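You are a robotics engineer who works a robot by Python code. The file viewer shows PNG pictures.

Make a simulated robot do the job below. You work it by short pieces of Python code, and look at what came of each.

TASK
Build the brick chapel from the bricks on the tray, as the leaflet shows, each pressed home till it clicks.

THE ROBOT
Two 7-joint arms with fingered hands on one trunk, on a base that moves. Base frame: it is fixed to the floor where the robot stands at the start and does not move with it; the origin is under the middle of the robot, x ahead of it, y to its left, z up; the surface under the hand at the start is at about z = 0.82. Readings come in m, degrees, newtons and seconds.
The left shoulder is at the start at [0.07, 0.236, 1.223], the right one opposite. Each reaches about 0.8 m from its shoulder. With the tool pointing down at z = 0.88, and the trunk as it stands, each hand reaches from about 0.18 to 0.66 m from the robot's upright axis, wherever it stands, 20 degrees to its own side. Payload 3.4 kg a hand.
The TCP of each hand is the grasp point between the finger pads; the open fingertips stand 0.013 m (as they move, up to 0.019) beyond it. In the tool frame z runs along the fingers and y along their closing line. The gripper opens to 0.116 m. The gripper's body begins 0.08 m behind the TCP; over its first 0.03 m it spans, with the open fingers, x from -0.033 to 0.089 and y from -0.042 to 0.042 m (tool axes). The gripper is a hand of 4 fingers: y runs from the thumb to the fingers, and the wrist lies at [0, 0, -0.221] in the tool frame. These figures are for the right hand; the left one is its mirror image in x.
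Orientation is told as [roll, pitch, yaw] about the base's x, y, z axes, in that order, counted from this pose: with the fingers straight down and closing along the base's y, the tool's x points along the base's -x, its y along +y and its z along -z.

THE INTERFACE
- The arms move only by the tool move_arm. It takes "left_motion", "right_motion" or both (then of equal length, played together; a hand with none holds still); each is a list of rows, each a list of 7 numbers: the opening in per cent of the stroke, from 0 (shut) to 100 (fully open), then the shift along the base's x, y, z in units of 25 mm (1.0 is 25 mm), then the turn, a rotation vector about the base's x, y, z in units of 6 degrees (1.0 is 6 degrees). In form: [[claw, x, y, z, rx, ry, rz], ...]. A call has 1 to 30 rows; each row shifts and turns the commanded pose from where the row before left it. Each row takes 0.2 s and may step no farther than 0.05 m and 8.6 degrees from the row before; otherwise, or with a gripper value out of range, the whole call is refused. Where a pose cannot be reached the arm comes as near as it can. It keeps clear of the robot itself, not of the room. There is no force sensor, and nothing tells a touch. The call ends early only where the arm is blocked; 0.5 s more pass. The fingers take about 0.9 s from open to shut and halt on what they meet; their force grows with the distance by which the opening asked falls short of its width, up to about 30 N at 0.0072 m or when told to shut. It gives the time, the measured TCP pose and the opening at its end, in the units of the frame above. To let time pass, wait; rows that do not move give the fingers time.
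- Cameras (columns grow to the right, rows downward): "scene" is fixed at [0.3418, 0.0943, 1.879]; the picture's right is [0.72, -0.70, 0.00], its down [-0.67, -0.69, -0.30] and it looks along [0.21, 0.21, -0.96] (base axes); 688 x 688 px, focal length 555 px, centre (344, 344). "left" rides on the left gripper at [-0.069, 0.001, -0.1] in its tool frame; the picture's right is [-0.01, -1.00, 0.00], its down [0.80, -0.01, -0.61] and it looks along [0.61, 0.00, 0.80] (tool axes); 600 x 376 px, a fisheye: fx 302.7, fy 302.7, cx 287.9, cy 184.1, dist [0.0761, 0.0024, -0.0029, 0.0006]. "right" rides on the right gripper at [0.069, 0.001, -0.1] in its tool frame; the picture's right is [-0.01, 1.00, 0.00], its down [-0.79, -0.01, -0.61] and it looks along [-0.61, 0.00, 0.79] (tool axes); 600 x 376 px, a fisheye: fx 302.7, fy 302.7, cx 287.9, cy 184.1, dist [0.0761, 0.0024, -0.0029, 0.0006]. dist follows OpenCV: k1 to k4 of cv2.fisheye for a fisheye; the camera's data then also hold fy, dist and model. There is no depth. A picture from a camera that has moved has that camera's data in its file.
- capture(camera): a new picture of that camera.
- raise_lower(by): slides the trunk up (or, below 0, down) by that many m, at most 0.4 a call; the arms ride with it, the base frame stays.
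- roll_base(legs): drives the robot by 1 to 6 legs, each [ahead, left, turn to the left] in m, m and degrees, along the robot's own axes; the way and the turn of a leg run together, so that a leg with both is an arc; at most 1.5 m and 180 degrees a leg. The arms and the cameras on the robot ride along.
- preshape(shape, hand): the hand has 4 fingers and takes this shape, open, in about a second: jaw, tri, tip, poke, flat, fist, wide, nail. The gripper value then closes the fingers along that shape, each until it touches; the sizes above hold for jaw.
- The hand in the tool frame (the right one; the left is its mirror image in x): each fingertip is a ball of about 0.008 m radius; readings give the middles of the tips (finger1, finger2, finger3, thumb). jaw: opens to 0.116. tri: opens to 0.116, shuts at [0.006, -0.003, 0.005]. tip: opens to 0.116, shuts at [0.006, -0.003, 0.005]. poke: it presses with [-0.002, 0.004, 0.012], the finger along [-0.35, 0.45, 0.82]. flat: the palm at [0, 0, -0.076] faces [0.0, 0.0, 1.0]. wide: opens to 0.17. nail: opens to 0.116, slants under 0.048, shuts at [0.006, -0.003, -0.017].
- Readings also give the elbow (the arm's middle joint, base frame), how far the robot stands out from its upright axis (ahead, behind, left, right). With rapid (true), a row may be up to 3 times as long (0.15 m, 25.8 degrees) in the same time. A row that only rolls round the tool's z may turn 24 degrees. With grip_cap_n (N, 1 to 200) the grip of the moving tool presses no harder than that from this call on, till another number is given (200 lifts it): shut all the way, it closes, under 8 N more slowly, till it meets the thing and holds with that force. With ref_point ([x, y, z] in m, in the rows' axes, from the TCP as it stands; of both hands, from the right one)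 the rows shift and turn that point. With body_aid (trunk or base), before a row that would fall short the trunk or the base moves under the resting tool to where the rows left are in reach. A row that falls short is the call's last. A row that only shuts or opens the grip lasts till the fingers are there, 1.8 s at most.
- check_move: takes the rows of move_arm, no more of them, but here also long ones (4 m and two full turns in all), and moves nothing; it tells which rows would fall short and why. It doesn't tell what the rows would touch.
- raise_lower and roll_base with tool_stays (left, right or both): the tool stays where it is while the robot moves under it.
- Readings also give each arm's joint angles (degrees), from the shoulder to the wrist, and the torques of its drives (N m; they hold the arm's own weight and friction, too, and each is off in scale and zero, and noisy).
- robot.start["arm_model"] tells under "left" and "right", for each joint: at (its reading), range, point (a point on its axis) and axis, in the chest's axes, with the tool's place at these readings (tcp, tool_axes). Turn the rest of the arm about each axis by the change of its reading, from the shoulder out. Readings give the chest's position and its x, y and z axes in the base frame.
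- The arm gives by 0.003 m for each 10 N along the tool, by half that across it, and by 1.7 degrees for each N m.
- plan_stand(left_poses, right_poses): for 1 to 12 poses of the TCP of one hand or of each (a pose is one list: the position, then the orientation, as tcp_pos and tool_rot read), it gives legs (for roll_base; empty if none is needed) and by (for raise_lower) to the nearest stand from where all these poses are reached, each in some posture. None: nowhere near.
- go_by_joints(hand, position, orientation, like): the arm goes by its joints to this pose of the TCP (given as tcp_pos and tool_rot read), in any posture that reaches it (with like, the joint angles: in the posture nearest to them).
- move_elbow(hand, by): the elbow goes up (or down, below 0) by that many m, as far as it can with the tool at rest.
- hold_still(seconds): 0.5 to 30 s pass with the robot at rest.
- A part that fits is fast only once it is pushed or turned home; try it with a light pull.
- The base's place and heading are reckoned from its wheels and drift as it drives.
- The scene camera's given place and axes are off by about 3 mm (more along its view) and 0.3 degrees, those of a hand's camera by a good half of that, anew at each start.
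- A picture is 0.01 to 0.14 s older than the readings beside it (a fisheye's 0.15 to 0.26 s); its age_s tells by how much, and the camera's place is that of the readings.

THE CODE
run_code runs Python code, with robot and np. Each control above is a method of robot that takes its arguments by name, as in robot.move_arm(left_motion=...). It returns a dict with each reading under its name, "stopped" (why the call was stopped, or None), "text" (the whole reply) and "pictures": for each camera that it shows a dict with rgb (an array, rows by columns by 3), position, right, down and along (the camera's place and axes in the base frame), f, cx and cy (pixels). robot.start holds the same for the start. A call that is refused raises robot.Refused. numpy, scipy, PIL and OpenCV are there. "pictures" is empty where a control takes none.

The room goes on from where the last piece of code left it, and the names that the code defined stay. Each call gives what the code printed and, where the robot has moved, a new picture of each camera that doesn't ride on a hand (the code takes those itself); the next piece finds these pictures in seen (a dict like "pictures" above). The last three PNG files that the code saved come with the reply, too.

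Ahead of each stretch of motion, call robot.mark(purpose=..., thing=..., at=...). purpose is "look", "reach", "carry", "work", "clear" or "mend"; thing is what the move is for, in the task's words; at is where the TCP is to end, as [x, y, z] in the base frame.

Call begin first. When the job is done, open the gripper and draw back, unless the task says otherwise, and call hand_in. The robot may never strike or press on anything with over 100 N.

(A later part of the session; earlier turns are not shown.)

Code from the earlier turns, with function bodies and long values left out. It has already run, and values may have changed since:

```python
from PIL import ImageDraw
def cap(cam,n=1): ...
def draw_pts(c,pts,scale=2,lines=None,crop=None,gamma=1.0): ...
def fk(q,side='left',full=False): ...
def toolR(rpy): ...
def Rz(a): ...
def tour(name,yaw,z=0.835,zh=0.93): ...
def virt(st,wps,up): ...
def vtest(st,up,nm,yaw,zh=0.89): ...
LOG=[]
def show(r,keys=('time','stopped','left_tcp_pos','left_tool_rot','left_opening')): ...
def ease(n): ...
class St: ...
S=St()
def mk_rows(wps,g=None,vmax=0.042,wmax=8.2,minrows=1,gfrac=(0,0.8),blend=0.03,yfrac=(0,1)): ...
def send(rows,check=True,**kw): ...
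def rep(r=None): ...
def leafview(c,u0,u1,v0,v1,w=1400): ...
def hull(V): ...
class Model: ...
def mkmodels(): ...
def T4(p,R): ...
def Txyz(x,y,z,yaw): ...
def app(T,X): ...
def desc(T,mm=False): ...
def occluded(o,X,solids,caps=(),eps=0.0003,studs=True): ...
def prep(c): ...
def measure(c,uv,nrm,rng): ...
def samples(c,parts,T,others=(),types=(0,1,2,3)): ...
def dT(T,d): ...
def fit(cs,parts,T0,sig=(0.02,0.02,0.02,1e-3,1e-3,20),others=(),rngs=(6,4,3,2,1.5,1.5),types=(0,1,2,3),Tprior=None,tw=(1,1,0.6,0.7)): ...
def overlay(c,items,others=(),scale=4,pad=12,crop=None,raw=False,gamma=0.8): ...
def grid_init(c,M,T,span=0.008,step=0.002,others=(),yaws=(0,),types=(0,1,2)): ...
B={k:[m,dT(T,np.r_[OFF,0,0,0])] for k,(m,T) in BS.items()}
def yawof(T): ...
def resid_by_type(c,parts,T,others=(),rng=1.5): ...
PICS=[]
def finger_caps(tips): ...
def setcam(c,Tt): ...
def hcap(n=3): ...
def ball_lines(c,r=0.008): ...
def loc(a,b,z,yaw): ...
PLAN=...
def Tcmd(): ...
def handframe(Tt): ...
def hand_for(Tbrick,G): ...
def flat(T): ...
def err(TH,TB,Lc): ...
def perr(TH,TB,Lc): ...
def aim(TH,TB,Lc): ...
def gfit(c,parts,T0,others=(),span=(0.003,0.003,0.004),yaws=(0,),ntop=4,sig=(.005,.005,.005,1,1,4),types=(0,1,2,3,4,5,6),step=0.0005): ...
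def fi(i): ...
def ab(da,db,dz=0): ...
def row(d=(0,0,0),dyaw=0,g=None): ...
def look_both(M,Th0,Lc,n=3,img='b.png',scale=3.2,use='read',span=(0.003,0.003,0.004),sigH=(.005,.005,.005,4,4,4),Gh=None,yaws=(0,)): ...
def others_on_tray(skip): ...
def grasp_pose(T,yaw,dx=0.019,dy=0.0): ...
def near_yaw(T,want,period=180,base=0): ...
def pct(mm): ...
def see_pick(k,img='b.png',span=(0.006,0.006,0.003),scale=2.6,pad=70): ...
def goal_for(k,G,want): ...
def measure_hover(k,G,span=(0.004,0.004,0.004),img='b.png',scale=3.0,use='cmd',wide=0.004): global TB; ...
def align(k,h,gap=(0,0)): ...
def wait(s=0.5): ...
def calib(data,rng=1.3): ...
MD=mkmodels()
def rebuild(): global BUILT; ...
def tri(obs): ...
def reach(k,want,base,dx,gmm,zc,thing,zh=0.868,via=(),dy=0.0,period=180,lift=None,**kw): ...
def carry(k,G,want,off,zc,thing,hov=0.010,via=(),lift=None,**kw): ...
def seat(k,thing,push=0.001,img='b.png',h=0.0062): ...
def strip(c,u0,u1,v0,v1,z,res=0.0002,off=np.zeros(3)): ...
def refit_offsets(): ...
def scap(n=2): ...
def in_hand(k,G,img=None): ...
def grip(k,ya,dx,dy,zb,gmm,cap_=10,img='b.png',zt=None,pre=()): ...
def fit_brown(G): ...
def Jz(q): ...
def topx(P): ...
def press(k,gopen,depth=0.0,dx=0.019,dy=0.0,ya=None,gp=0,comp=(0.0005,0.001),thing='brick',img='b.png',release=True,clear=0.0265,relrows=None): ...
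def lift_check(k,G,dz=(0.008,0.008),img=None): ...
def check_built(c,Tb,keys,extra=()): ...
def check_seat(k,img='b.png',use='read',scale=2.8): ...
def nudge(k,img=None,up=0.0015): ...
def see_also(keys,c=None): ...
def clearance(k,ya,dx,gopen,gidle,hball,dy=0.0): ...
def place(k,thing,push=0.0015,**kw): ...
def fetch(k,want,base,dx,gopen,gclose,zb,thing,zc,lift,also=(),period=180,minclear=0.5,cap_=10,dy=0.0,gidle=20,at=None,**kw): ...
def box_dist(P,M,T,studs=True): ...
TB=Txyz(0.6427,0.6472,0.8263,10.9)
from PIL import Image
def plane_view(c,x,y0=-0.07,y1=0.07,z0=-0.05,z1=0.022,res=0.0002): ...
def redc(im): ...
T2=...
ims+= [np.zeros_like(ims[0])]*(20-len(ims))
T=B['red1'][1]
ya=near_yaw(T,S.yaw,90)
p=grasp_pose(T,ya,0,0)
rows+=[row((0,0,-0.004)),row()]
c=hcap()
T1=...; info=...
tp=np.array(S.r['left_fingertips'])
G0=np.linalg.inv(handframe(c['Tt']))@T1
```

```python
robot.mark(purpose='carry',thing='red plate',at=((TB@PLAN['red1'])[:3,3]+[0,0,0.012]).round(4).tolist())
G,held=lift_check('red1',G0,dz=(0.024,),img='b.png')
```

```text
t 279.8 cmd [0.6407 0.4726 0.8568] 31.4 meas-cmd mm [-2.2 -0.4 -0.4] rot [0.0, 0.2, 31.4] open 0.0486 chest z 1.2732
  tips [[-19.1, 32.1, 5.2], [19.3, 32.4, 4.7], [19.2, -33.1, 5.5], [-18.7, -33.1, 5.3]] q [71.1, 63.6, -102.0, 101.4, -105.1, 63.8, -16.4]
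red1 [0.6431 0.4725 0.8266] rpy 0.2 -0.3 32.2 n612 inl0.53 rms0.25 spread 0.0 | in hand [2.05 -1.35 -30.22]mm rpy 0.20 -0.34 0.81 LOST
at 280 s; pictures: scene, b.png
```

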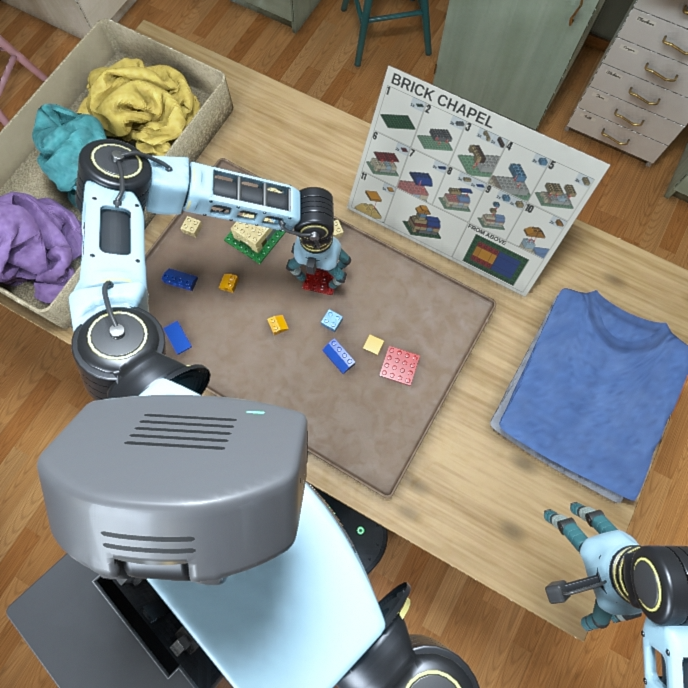

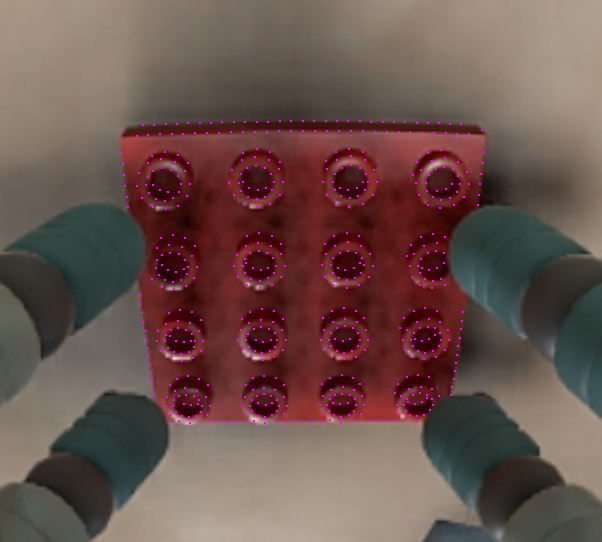

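```python
B['red1'][1]=flat(handframe(Tcmd())@G)
ims=[]
for i in range(0,10):
    c_=PICS[i]; I=Image.fromarray((255*(c_['rgb'][40:300,150:430]/255.)**0.7).astype(np.uint8)); d=ImageDraw.Draw(I)
    d.text((3,3),'%d z%.1f '%(i,c_['cmd'][2,3]*1000)+str((np.array(c_['tips'])[:,1]*1000).round(0).astype(int).tolist()),fill=(255,255,0)); ims.append(np.array(I))
Image.fromarray(np.vstack([np.hstack(ims[r*5:r*5+5]) for r in range(2)])).save('a.png')
for i in range(0,8):
    c_=PICS[i]; setcam(c_,c_['cmd'])
    Tj,inf=gfit(c_,MD['b24'],handframe(c_['Tt'])@Txyz(0,0,-0.024,0),sig=(.005,.005,.01,6,6,4),span=(0.003,0.003,0.009),yaws=(-1,0,1))
    print(i,(c_['cmd'][:3,3]*1000).round(0),desc(np.linalg.inv(handframe(c_['Tt']))@Tj,True),fi(inf),(np.array(c_['tips'])*1000).round(1).tolist())
```

```text
0 [786. 238. 868.] [-8.69 -0.07 -35.51]mm rpy 1.13 -1.52 0.13 n361 inl0.20 rms0.40 spread 1.71 [[-19.3, 36.0, 5.5], [19.3, 35.9, 5.6], [19.4, -36.4, 4.0], [-19.3, -35.8, 3.4]]
1 [785. 240. 845.] [1.35 0.07 -19.90]mm rpy 0.43 -0.18 0.20 n333 inl0.45 rms0.29 spread 0.0 [[-19.1, 17.2, 3.1], [18.7, 16.8, 3.2], [20.0, -17.8, 3.5], [-18.9, -18.7, 2.7]]
2 [635. 657. 866.] [1.32 0.02 -20.99]mm rpy 0.47 0.16 0.78 n330 inl0.53 rms0.24 spread 0.0 [[-19.5, 17.6, 3.7], [19.0, 17.7, 4.0], [19.1, -19.0, 4.3], [-18.9, -17.6, 3.4]]
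3 [638. 662. 854.] [2.22 0.14 -25.60]mm rpy 0.79 0.56 -0.13 n242 inl0.51 rms0.26 spread 0.02 [[-19.4, 13.7, 3.0], [18.7, 14.5, 2.6], [18.6, -14.6, 3.3], [-17.5, -15.0, 2.4]]
4 [636. 664. 861.] [2.44 -2.17 -25.02]mm rpy 0.00 1.18 -1.05 n317 inl0.29 rms0.40 spread 3.03 [[-19.4, 17.9, 3.7], [19.6, 19.1, 5.0], [18.9, -18.7, 4.1], [-19.0, -19.3, 4.5]]
5 [636. 664. 867.] [3.51 -2.29 -22.51]mm rpy 2.77 0.55 0.53 n359 inl0.35 rms0.37 spread 7.26 [[-19.0, 32.7, 3.7], [18.7, 32.6, 4.0], [18.8, -30.5, 3.8], [-18.1, -32.4, 4.9]]
6 [638. 662. 854.] [-0.21 1.14 -20.59]mm rpy 0.31 0.94 -0.02 n346 inl0.52 rms0.27 spread 0.0 [[-19.8, 21.2, 5.3], [19.0, 21.4, 4.9], [18.9, -19.3, 4.6], [-17.9, -18.3, 6.2]]
7 [638. 662. 847.] [0.85 2.45 -17.13]mm rpy 0.57 2.66 -1.12 n348 inl0.51 rms0.29 spread 0.01 [[-19.6, 20.4, 4.1], [19.5, 20.9, 3.0], [19.3, -16.2, 5.4], [-18.0, -16.6, 3.5]]
at 280 s; pictures: a.png
```

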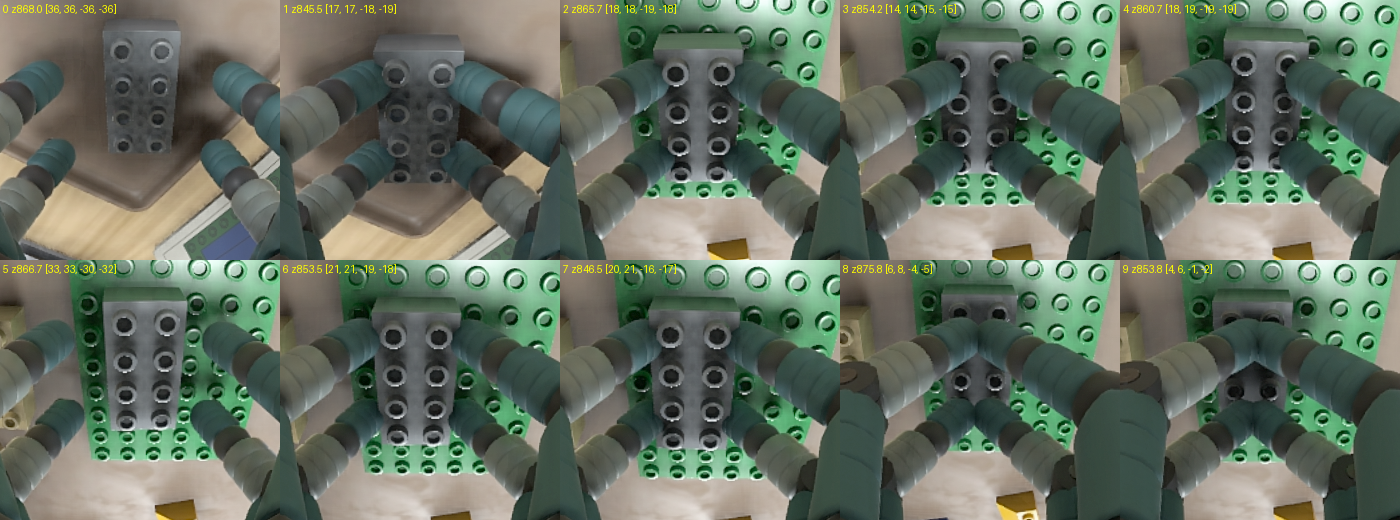

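```python
def tilt_rows(rows,deg,yaw=None):
    ax=Rz(S.yaw if yaw is None else yaw)@np.array([0,1,0.]); n=len(rows)
    for r_ in rows: r_[4]+=float(ax[0]*deg/n/6); r_[5]+=float(ax[1]*deg/n/6)
    return rows
c,T=see_pick('red1',img=None)
ya=near_yaw(T,S.yaw,90); p=grasp_pose(T,ya,0.0183,0)
robot.mark(purpose='mend',thing='red plate: grip it anew',at=[round(p[0],4),round(p[1],4),0.838])
rows=tilt_rows(mk_rows([(p[0],p[1],0.853,ya)],g=pct(68),minrows=3,gfrac=(0,0.3)),8); send(rows)
rows=mk_rows([(p[0],p[1],0.8405,ya)],minrows=2)+[row(),row(g=pct(50))]; S.g=pct(50)
rows+=[row((0,0,-0.007)),row((0,0,-0.006)),row()]
send(rows,grip_cap_n=5); rep(); print(S.r['left_joint torques'])
def ballH(c,T1):
    return ((app(np.linalg.inv(T1)@c['Tt'],np.array(c['tips'])))*1000).round(1).tolist()
c=hcap()
T1,info=gfit(c,MD['p44'],dT(T,np.r_[0,0,-0.009,0,0,0]),span=(0.005,0.005,0.006),yaws=(-1,0,1),sig=(.01,.01,.01,3,3,15),step=0.0006); print(desc(T1),fi(info))
print('balls in plate frame',ballH(c,T1))
G0=np.linalg.inv(handframe(c['Tt']))@T1; print(desc(G0,True))
draw_pts(c,None,scale=4,lines=ball_lines(c),crop=(140,20,440,290),gamma=0.6).save('b.png')
```

```text
red1 [0.6431 0.4725 0.8265] rpy 0.1 -0.2 32.2 n609 inl0.51 rms0.25 spread 0.0 shift [-0.  -0.  -0.1]
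t 283.8 cmd [0.6276 0.4627 0.8275] 32.2 meas-cmd mm [ 0.2 -2.1 12.5] rot [-0.3, 6.6, 32.0] open 0.0554 chest z 1.2762
  tips [[-19.8, 43.3, 3.4], [19.7, 30.5, 3.7], [19.0, -28.1, 3.8], [-17.8, -38.3, 4.0]] q [69.2, 60.1, -102.8, 94.9, -97.2, 62.6, -21.5]
[-0.71, 2.07, -2.95, -2.09, -1.09, -0.1, -0.03]
[0.6418 0.4748 0.8130] rpy 0.7 0.9 32.4 n646 inl0.53 rms0.27 spread 0.0
balls in plate frame [[0.7, 40.8, 7.9], [-38.6, 28.1, 12.6], [-38.1, -30.5, 13.1], [-1.6, -40.8, 8.5]]
[20.27 2.61 -11.79]mm rpy 0.61 -7.06 0.13
at 284 s; pictures: scene, b.png
```

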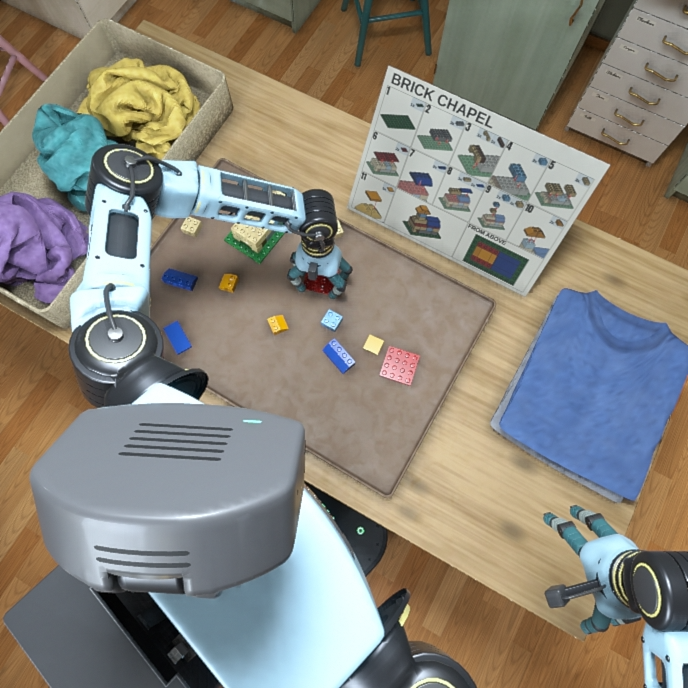

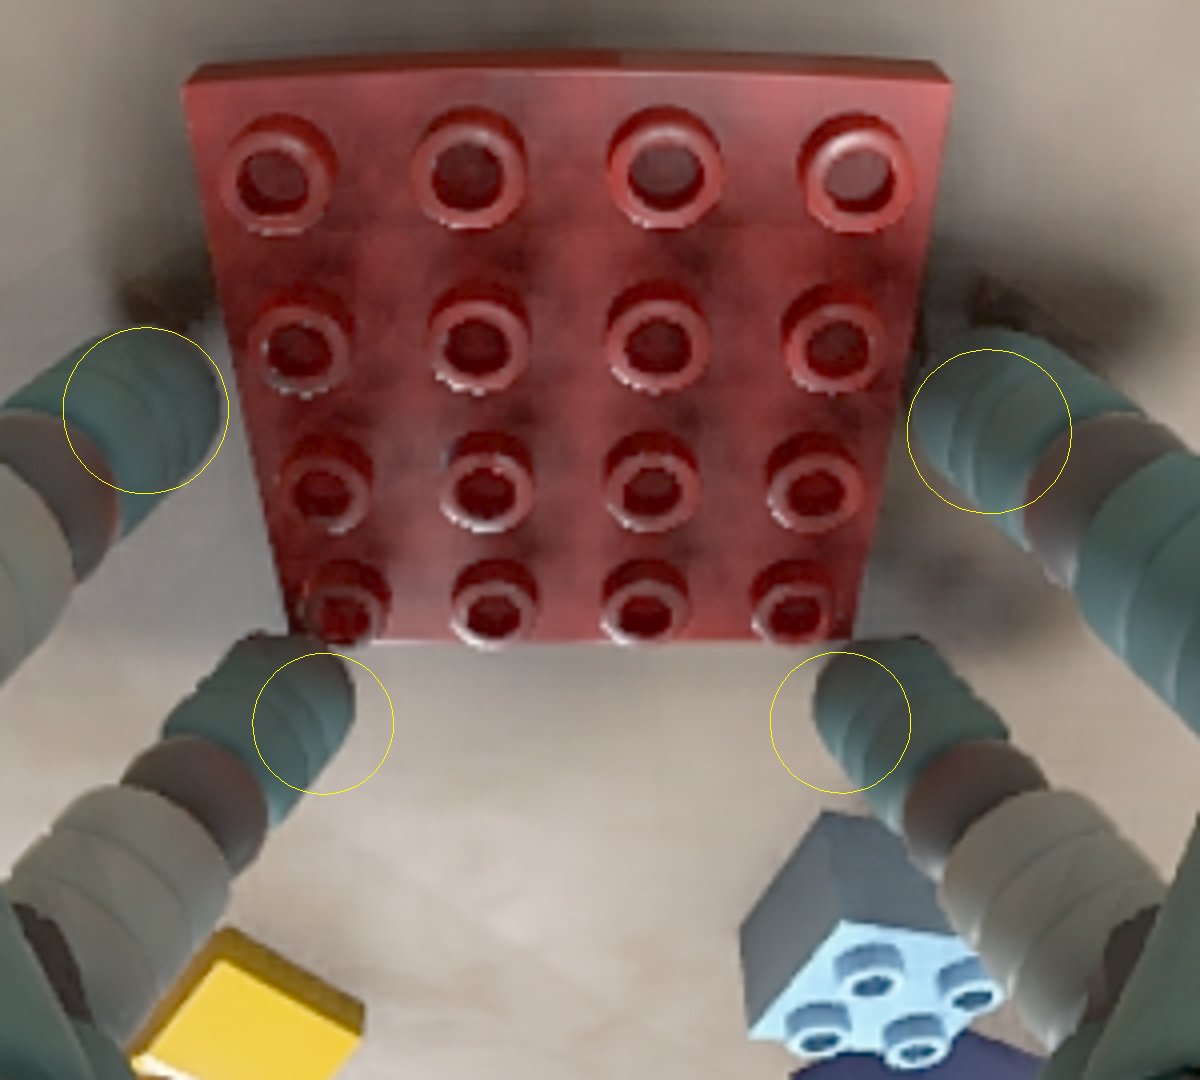

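```python
rows=[row((0,0,0.008),g=pct(68)),row((0,0,0.007),g=pct(68)),row(g=pct(68)),row(g=pct(56))]; S.g=pct(56)
rows+=[row(),row(),row()]
send(rows,grip_cap_n=1.5); rep(); print(S.r['left_joint torques'])
c=hcap()
T1,info=gfit(c,MD['p44'],B['red1'][1],span=(0.005,0.005,0.004),yaws=(-1,0,1),sig=(.01,.01,.01,3,3,15),step=0.0006); print(desc(T1),fi(info))
print('balls in plate frame',ballH(c,T1))
G0=np.linalg.inv(handframe(c['Tt']))@T1; print(desc(G0,True))
draw_pts(c,None,scale=4,lines=ball_lines(c),crop=(140,20,440,290),gamma=0.6).save('b.png')
```

```text
t 286.3 cmd [0.6276 0.4627 0.8425] 32.2 meas-cmd mm [-2.   0.6  0.3] rot [0.0, 7.9, 32.1] open 0.0565 chest z 1.2756
  tips [[-19.0, 36.7, 5.1], [19.1, 33.2, 4.7], [18.7, -33.9, 4.8], [-19.2, -38.2, 4.4]] q [69.5, 60.7, -102.4, 95.4, -95.9, 63.9, -22.2]
[9.25, 2.68, 5.07, 1.22, -0.05, 0.05, 0.07]
[0.6435 0.4724 0.8262] rpy 0.1 -0.3 32.0 n634 inl0.51 rms0.26 spread 0.0
balls in plate frame [[-0.6, 37.1, 8.6], [-38.3, 33.5, 14.5], [-37.6, -33.6, 14.3], [-0.1, -37.8, 9.3]]
[20.72 -0.38 -13.55]mm rpy 0.06 -8.26 -0.21
at 286 s; pictures: scene, b.png
```

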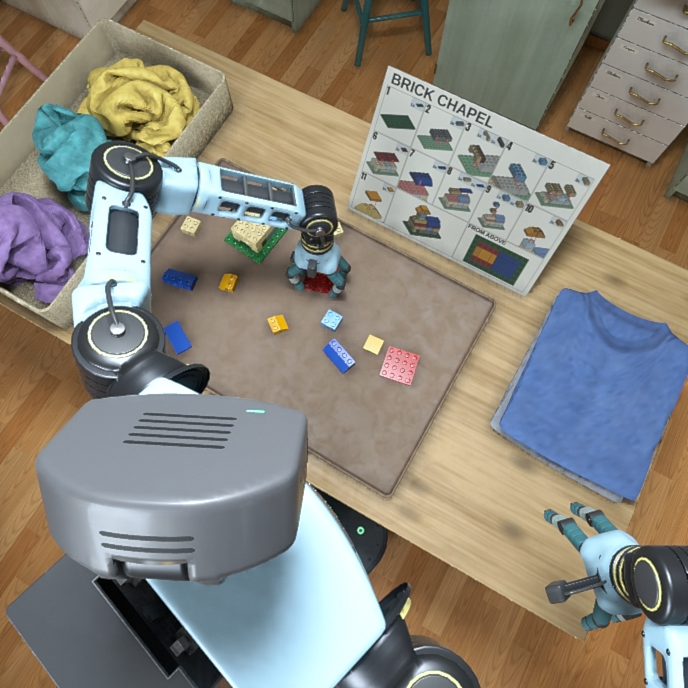

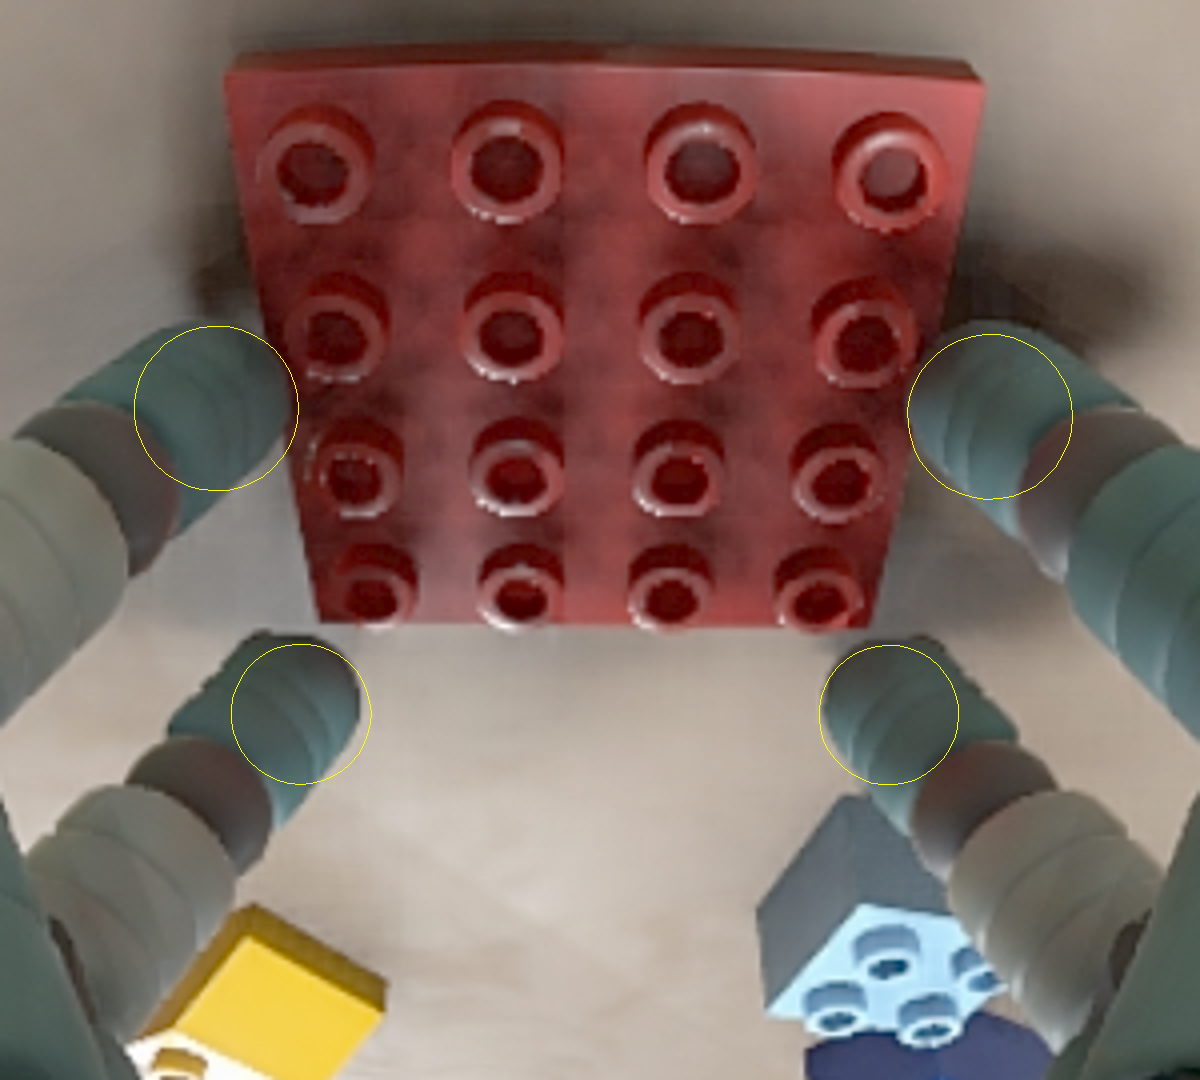

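```python
robot.mark(purpose='carry',thing='red plate',at=((TB@PLAN['red1'])[:3,3]+[0,0,0.012]).round(4).tolist())
send([row((0,0,-0.002)),row(),row((0,0,0.020))],check=False); rep()
c=hcap()
T1,info=gfit(c,MD['p44'],dT(B['red1'][1],np.r_[0,0,0.009,0,0,0]),span=(0.005,0.005,0.012),yaws=(-1,0,1),sig=(.01,.01,.02,8,8,15),step=0.0006); print(desc(T1),fi(info))
print('balls in plate frame',ballH(c,T1))
draw_pts(c,None,scale=4,lines=ball_lines(c),crop=(140,20,440,290),gamma=0.6).save('b.png')
```

```text
t 287.5 cmd [0.6276 0.4627 0.8605] 32.2 meas-cmd mm [-0.5  0.6 -0.9] rot [-0.1, 7.8, 32.1] open 0.0555 chest z 1.2756
  tips [[-19.6, 34.5, 6.2], [18.8, 35.7, 5.3], [19.0, -34.6, 4.6], [-18.9, -36.2, 4.8]] q [71.0, 62.3, -101.4, 97.7, -95.5, 66.2, -21.8]
[0.6425 0.4723 0.8277] rpy 0.3 -0.1 31.9 n636 inl0.53 rms0.25 spread 0.0
balls in plate frame [[0.7, 34.4, 23.8], [-37.2, 35.5, 30.1], [-36.9, -34.8, 31.1], [0.6, -36.3, 25.5]]
at 287 s; pictures: scene, b.png
```

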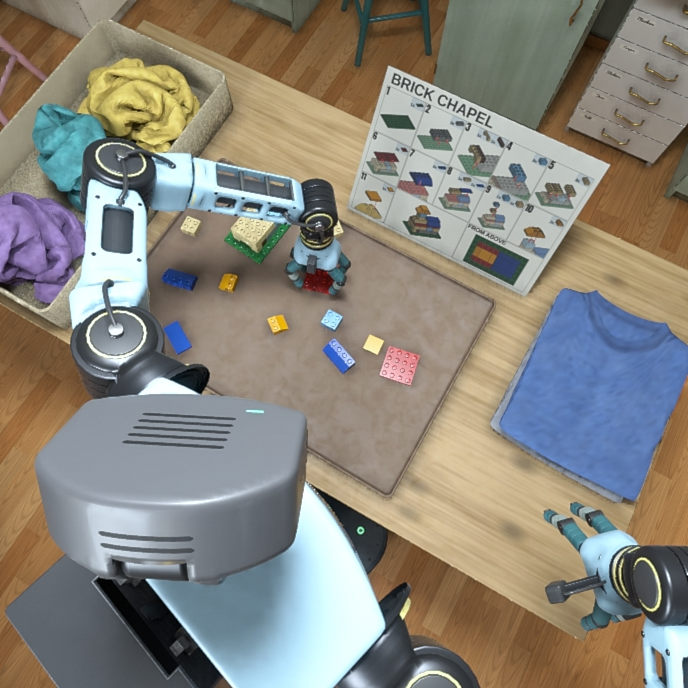

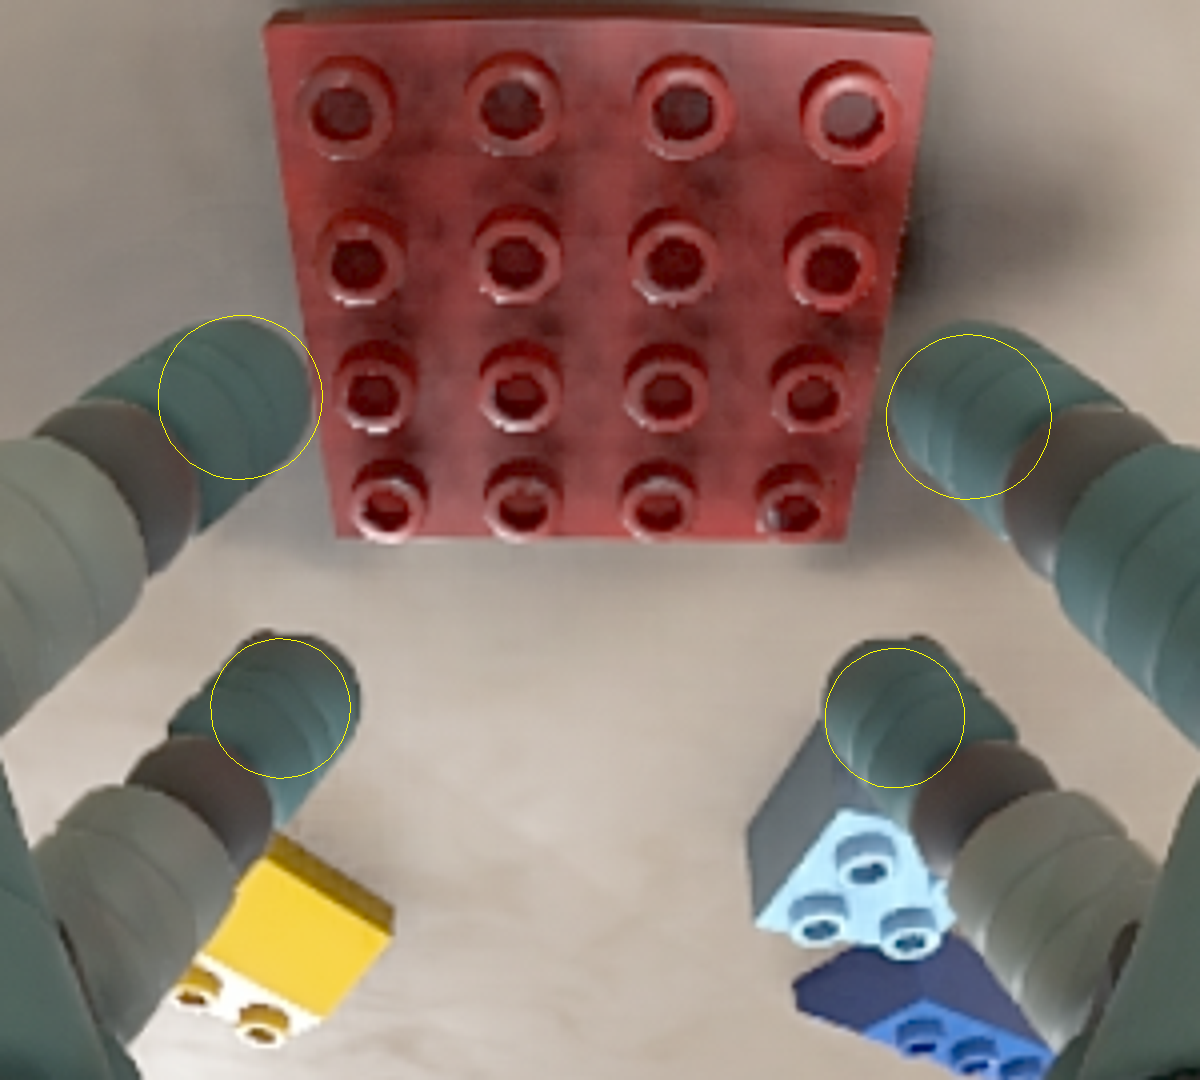

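```python
T=flat(T1); T[2,3]=0.8262; B['red1'][1]=T
ya=near_yaw(T,S.yaw,90); p=grasp_pose(T,ya,0.0192,0)
robot.mark(purpose='mend',thing='red plate: grip it by its studs with the nails',at=[round(p[0],4),round(p[1],4),0.827])
S.r=robot.preshape(shape='nail',hand='left'); S.g=100
rows=tilt_rows(mk_rows([(p[0],p[1],0.850,ya)],g=pct(28),minrows=5,gfrac=(0,0.5)),-8); 
rows+=[row((0,0,-0.008),g=pct(28)),row((0,0,-0.006),g=pct(28)),row(g=pct(28)),row(g=pct(28))]
send(rows,grip_cap_n=200); rep(); print(S.R.round(3))
c,T=see_pick('red1',img=None,span=(0.004,0.004,0.003))
print('balls in plate frame',ballH(c,T))
Image.fromarray(np.hstack([plane_view(c,-0.019),plane_view(c,0.019)])).save('a.png')
draw_pts(c,None,scale=4,lines=ball_lines(c),crop=(140,40,440,310),gamma=0.6).save('b.png')
```

```text
t 290.3 cmd [0.6262 0.4622 0.836 ] 31.9 meas-cmd mm [-1.8  0.7 -0.9] rot [0.3, 0.2, 31.9] open 0.0271 chest z 1.2756
  tips [[-19.7, 21.7, -16.8], [19.5, 21.9, -17.8], [18.9, -21.7, -16.5], [-17.9, -22.6, -16.3]] q [68.7, 62.1, -103.8, 101.7, -108.3, 61.0, -12.5]
[[-0.848 -0.529 -0.001]
 [-0.529  0.848  0.001]
 [-0.     0.001 -1.   ]]
red1 [0.6424 0.4724 0.8266] rpy 0.0 -0.2 32.1 n528 inl0.49 rms0.29 spread 0.0 shift [-0.   0.   0.4]
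balls in plate frame [[0.7, 21.6, 26.2], [-38.5, 22.0, 27.3], [-38.1, -21.6, 26.0], [-1.3, -22.7, 25.7]]
at 290 s; pictures: scene, a.png, b.png
```

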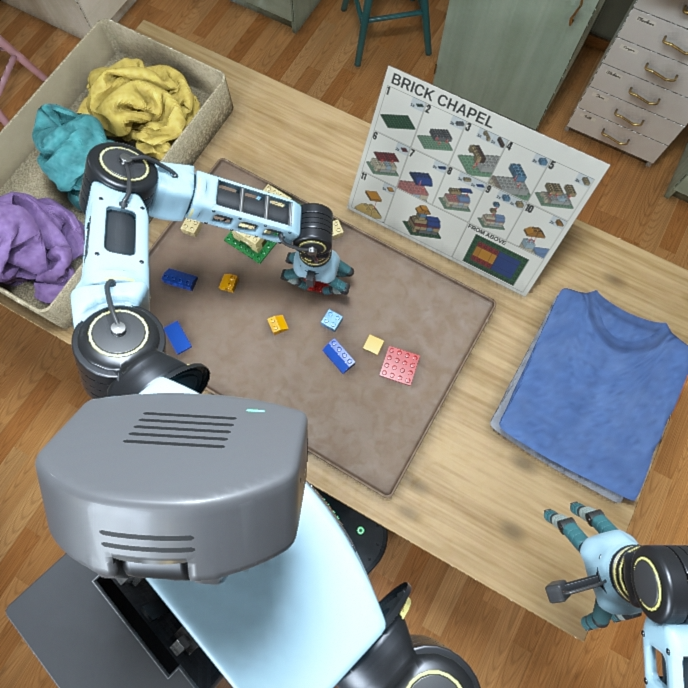

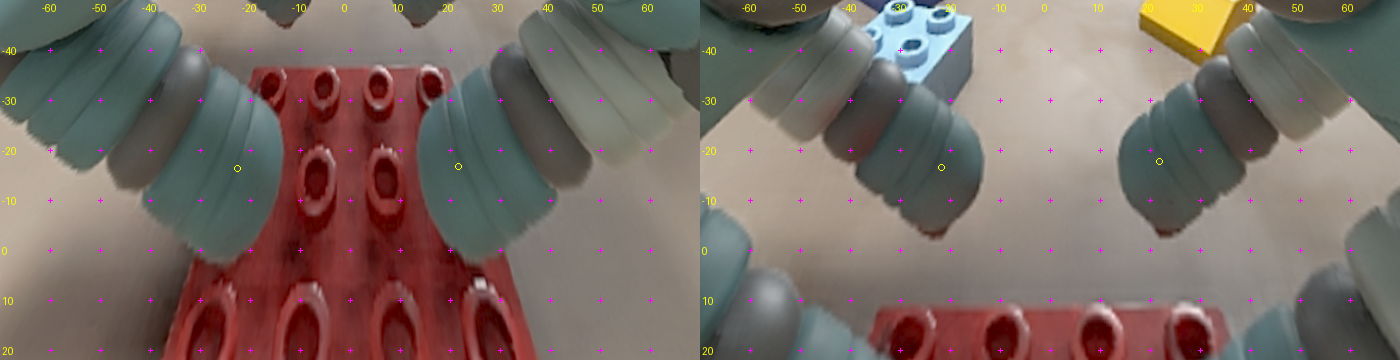

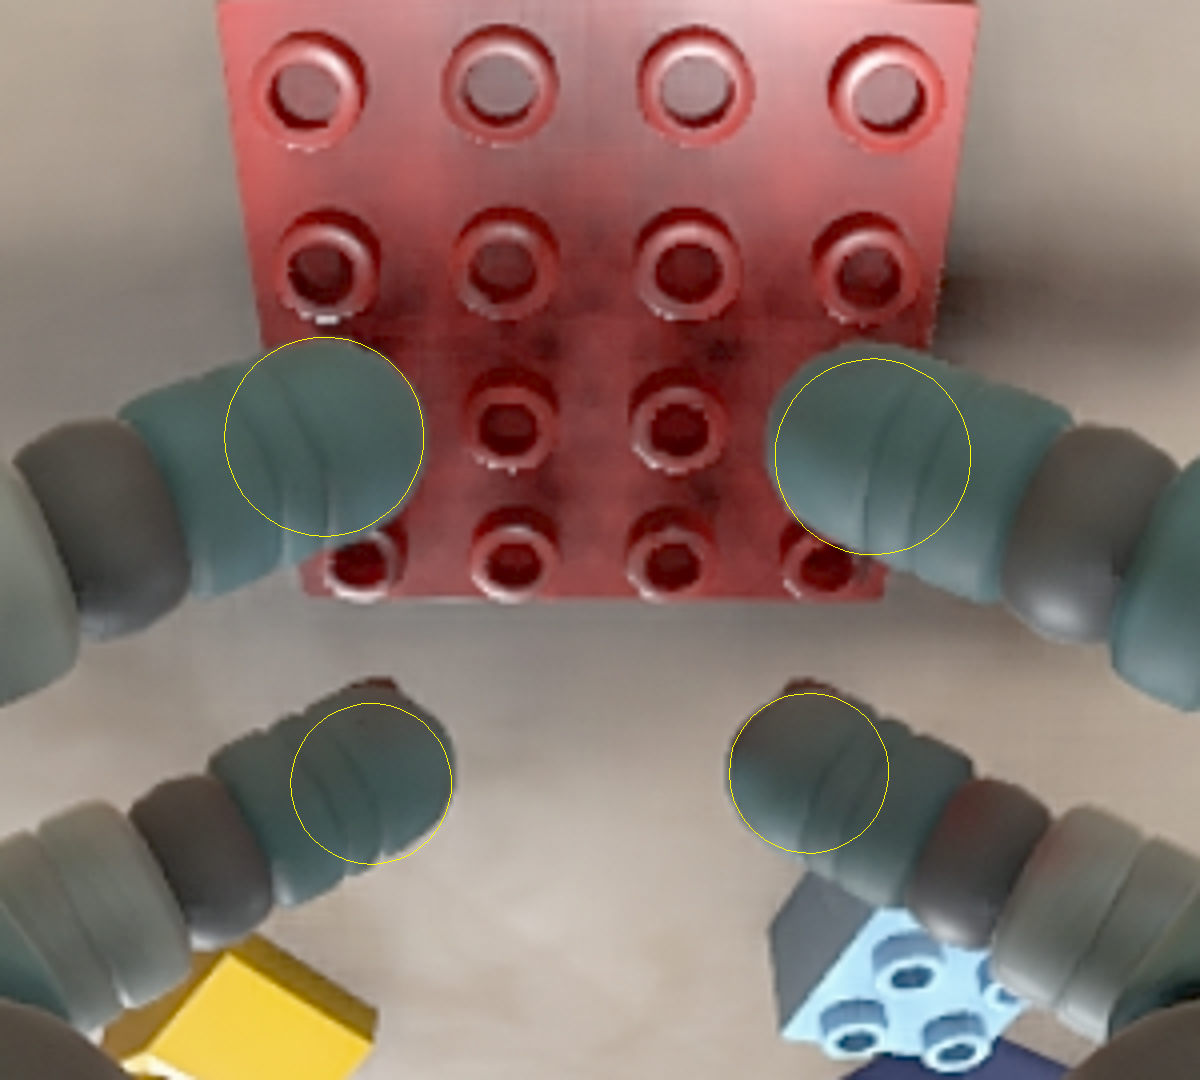

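```python
send([row((0,0,-0.006)),row((0,0,-0.0045)),row()]); rep(); print(S.r['left_joint torques'])
c=hcap(); T1,info=gfit(c,MD['p44'],B['red1'][1],span=(0.003,0.003,0.004),yaws=(-1,0,1),sig=(.01,.01,.01,3,3,15),step=0.0006); print(desc(T1),fi(info)); print('balls in plate frame',ballH(c,T1))
draw_pts(c,None,scale=4,lines=ball_lines(c),crop=(140,40,440,310),gamma=0.6).save('a.png')
send([row(g=0)],grip_cap_n=5); rep(); print(S.r['left_joint torques'])
c=hcap(); T1,info=gfit(c,MD['p44'],T1,span=(0.003,0.003,0.004),yaws=(-1,0,1),sig=(.01,.01,.01,3,3,15),step=0.0006); print(desc(T1),fi(info)); print('balls in plate frame',ballH(c,T1))
G0=np.linalg.inv(handframe(c['Tt']))@T1
draw_pts(c,None,scale=4,lines=ball_lines(c),crop=(140,40,440,310),gamma=0.6).save('b.png')
```

```text
t 291.2 cmd [0.6262 0.4622 0.8255] 31.9 meas-cmd mm [-0.7 -1.5  0.4] rot [0.4, -0.1, 31.8] open 0.0273 chest z 1.2762
  tips [[-18.8, 22.3, -18.0], [19.5, 21.9, -17.8], [18.9, -21.7, -16.5], [-18.2, -20.8, -17.9]] q [67.6, 61.1, -104.0, 100.3, -108.9, 59.8, -12.3]
[7.57, 1.68, 4.31, 1.3, -0.17, -0.1, 0.08]
[0.6426 0.4728 0.8252] rpy 0.4 -0.3 32.0 n542 inl0.50 rms0.25 spread 0.0
balls in plate frame [[-0.7, 22.1, 18.2], [-39.0, 21.7, 18.2], [-38.4, -21.9, 17.1], [-1.3, -21.0, 18.3]]
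t 292.0 cmd [0.6262 0.4622 0.8255] 31.9 meas-cmd mm [-1.   0.4 -1. ] rot [0.3, 0.3, 31.8] open 0.0113 chest z 1.2752
  tips [[-19.0, 15.6, -17.1], [18.5, 14.2, -17.0], [19.7, -14.1, -17.8], [-18.0, -13.1, -17.5]] q [67.5, 61.0, -104.1, 100.1, -108.8, 59.7, -12.5]
[8.92, 2.75, 5.06, 1.96, -0.06, 0.09, 0.08]
[0.6424 0.4728 0.8269] rpy -0.3 -0.4 32.0 n478 inl0.50 rms0.27 spread 0.01
balls in plate frame [[-0.2, 15.1, 15.8], [-37.7, 13.7, 15.9], [-39.0, -14.6, 16.6], [-1.3, -13.6, 16.0]]
at 292 s; pictures: scene, a.png, b.png
```

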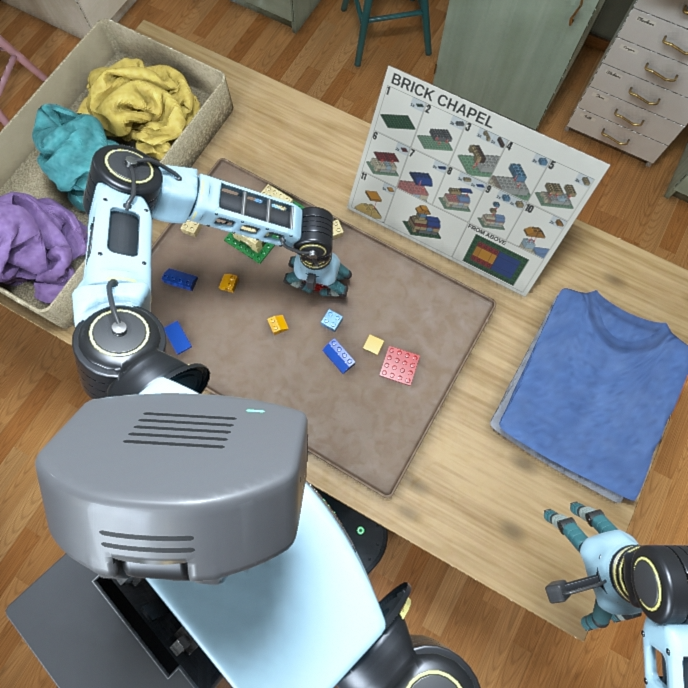

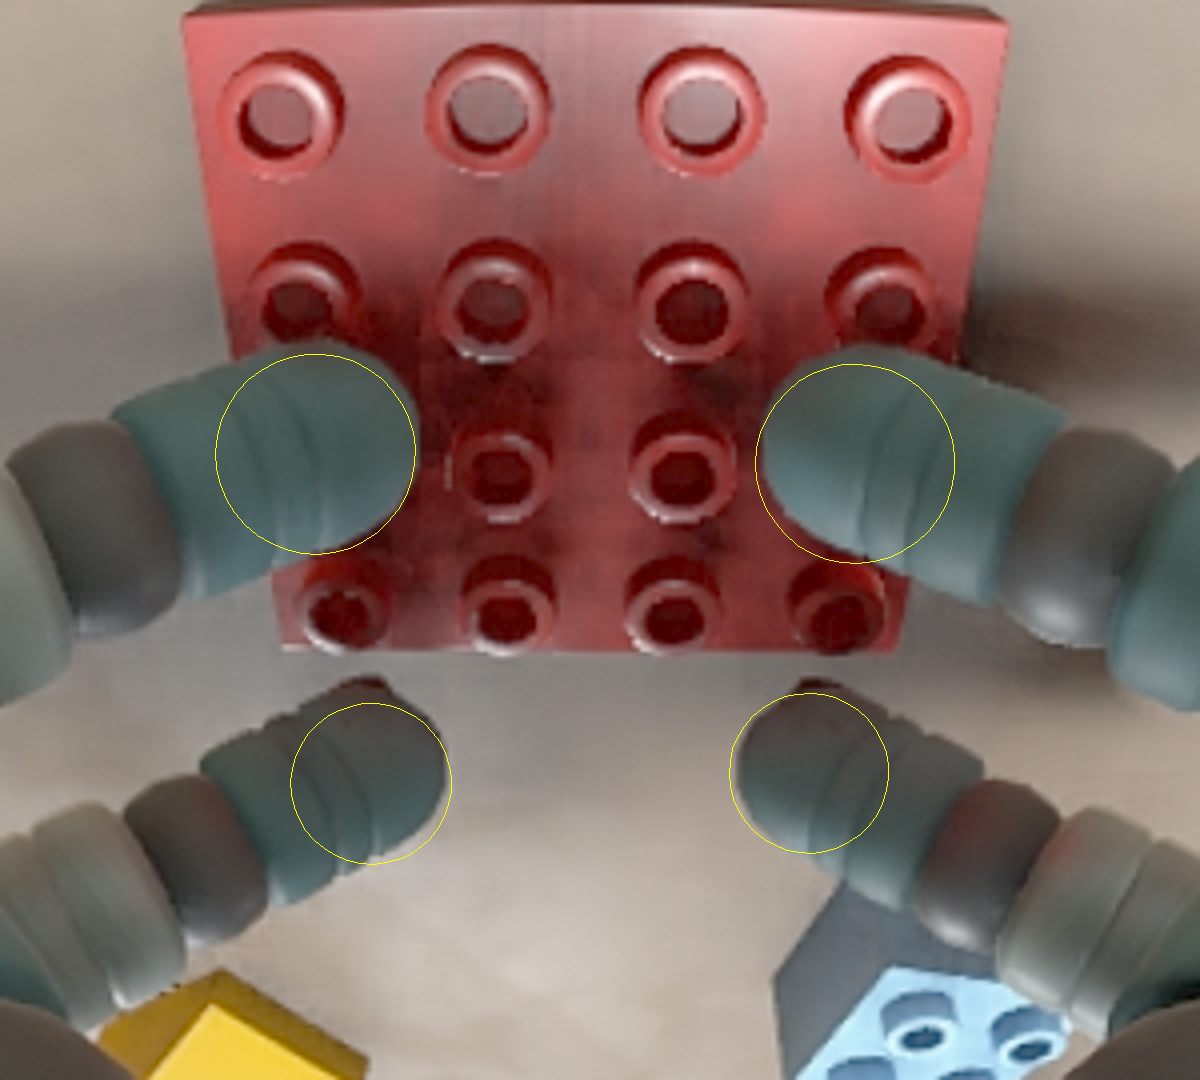

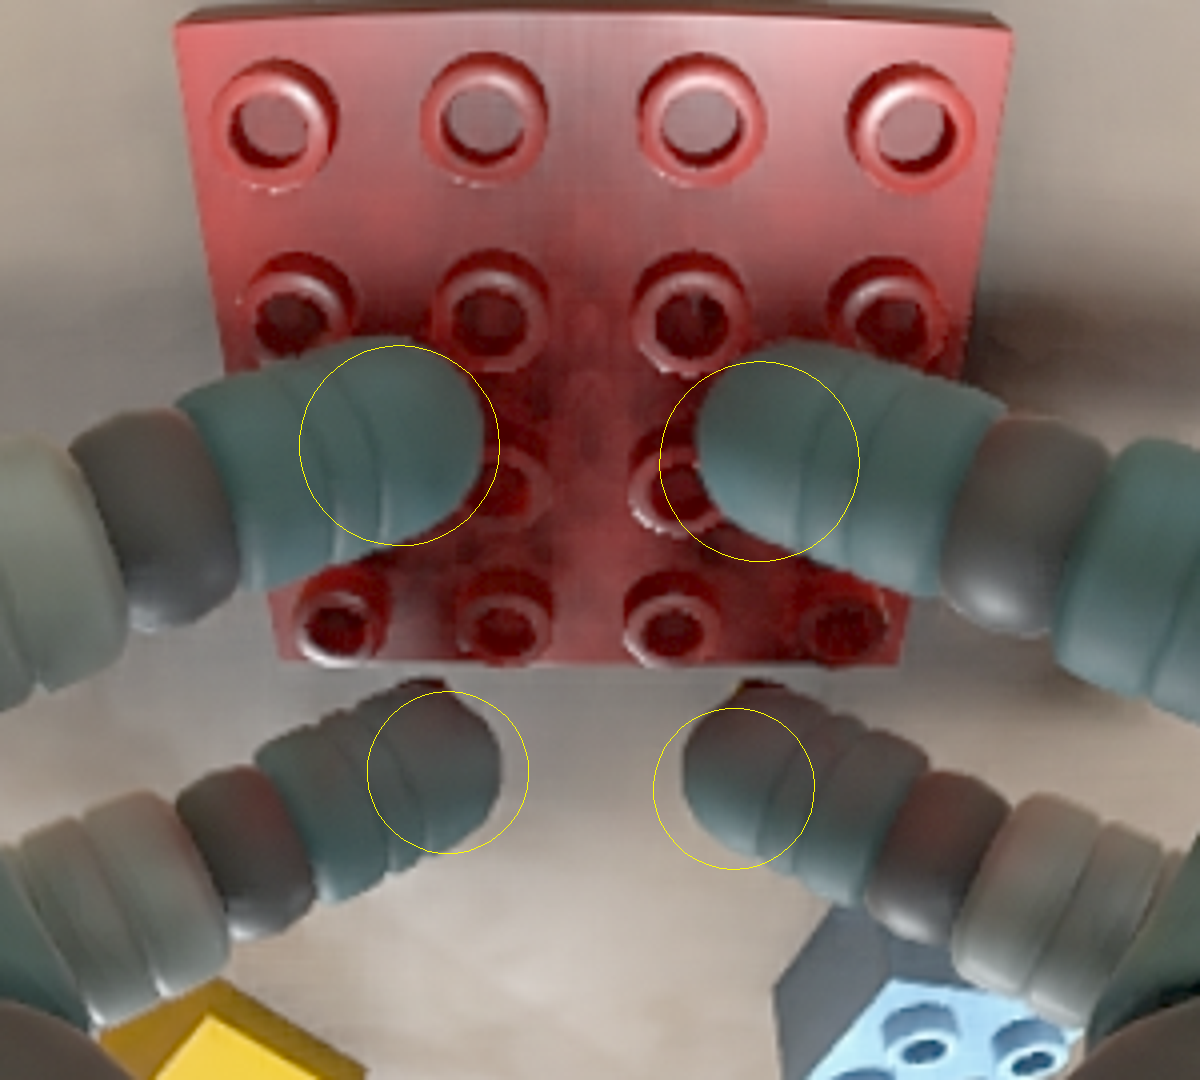

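```python
send([row((0,0,-0.002)),row(),row(),row()]); rep(); print(S.r['left_joint torques'])
c=hcap(); T1,info=gfit(c,MD['p44'],T1,span=(0.003,0.003,0.004),yaws=(-1,0,1),sig=(.01,.01,.01,3,3,15),step=0.0006); print(desc(T1),fi(info)); print('balls in plate frame',ballH(c,T1))
G0=np.linalg.inv(handframe(c['Tt']))@T1; print(desc(G0,True))
Image.fromarray(np.hstack([plane_view(c,-0.019),plane_view(c,0.019)])).save('a.png')
draw_pts(c,None,scale=4,lines=ball_lines(c),crop=(140,40,440,310),gamma=0.6).save('b.png')
```

```text
t 293.1 cmd [0.6262 0.4622 0.8235] 31.9 meas-cmd mm [-0.9 -0.6  0.3] rot [0.3, 0.2, 31.8] open 0.0083 chest z 1.2752
  tips [[-19.7, 15.0, -18.2], [18.5, 5.4, -19.1], [18.3, -7.8, -19.2], [-17.7, -14.0, -16.8]] q [67.4, 60.8, -104.1, 99.8, -108.9, 59.5, -12.5]
[8.66, 2.82, 4.82, 1.87, 0.1, 0.1, 0.07]
[0.6434 0.4737 0.8267] rpy -0.2 -0.5 32.0 n486 inl0.50 rms0.28 spread 0.01
balls in plate frame [[-0.9, 14.3, 15.0], [-39.1, 4.7, 16.2], [-38.9, -8.5, 16.2], [-2.9, -14.7, 13.5]]
[20.70 0.64 3.25]mm rpy -0.31 -0.49 0.06
at 293 s; pictures: scene, a.png, b.png
```

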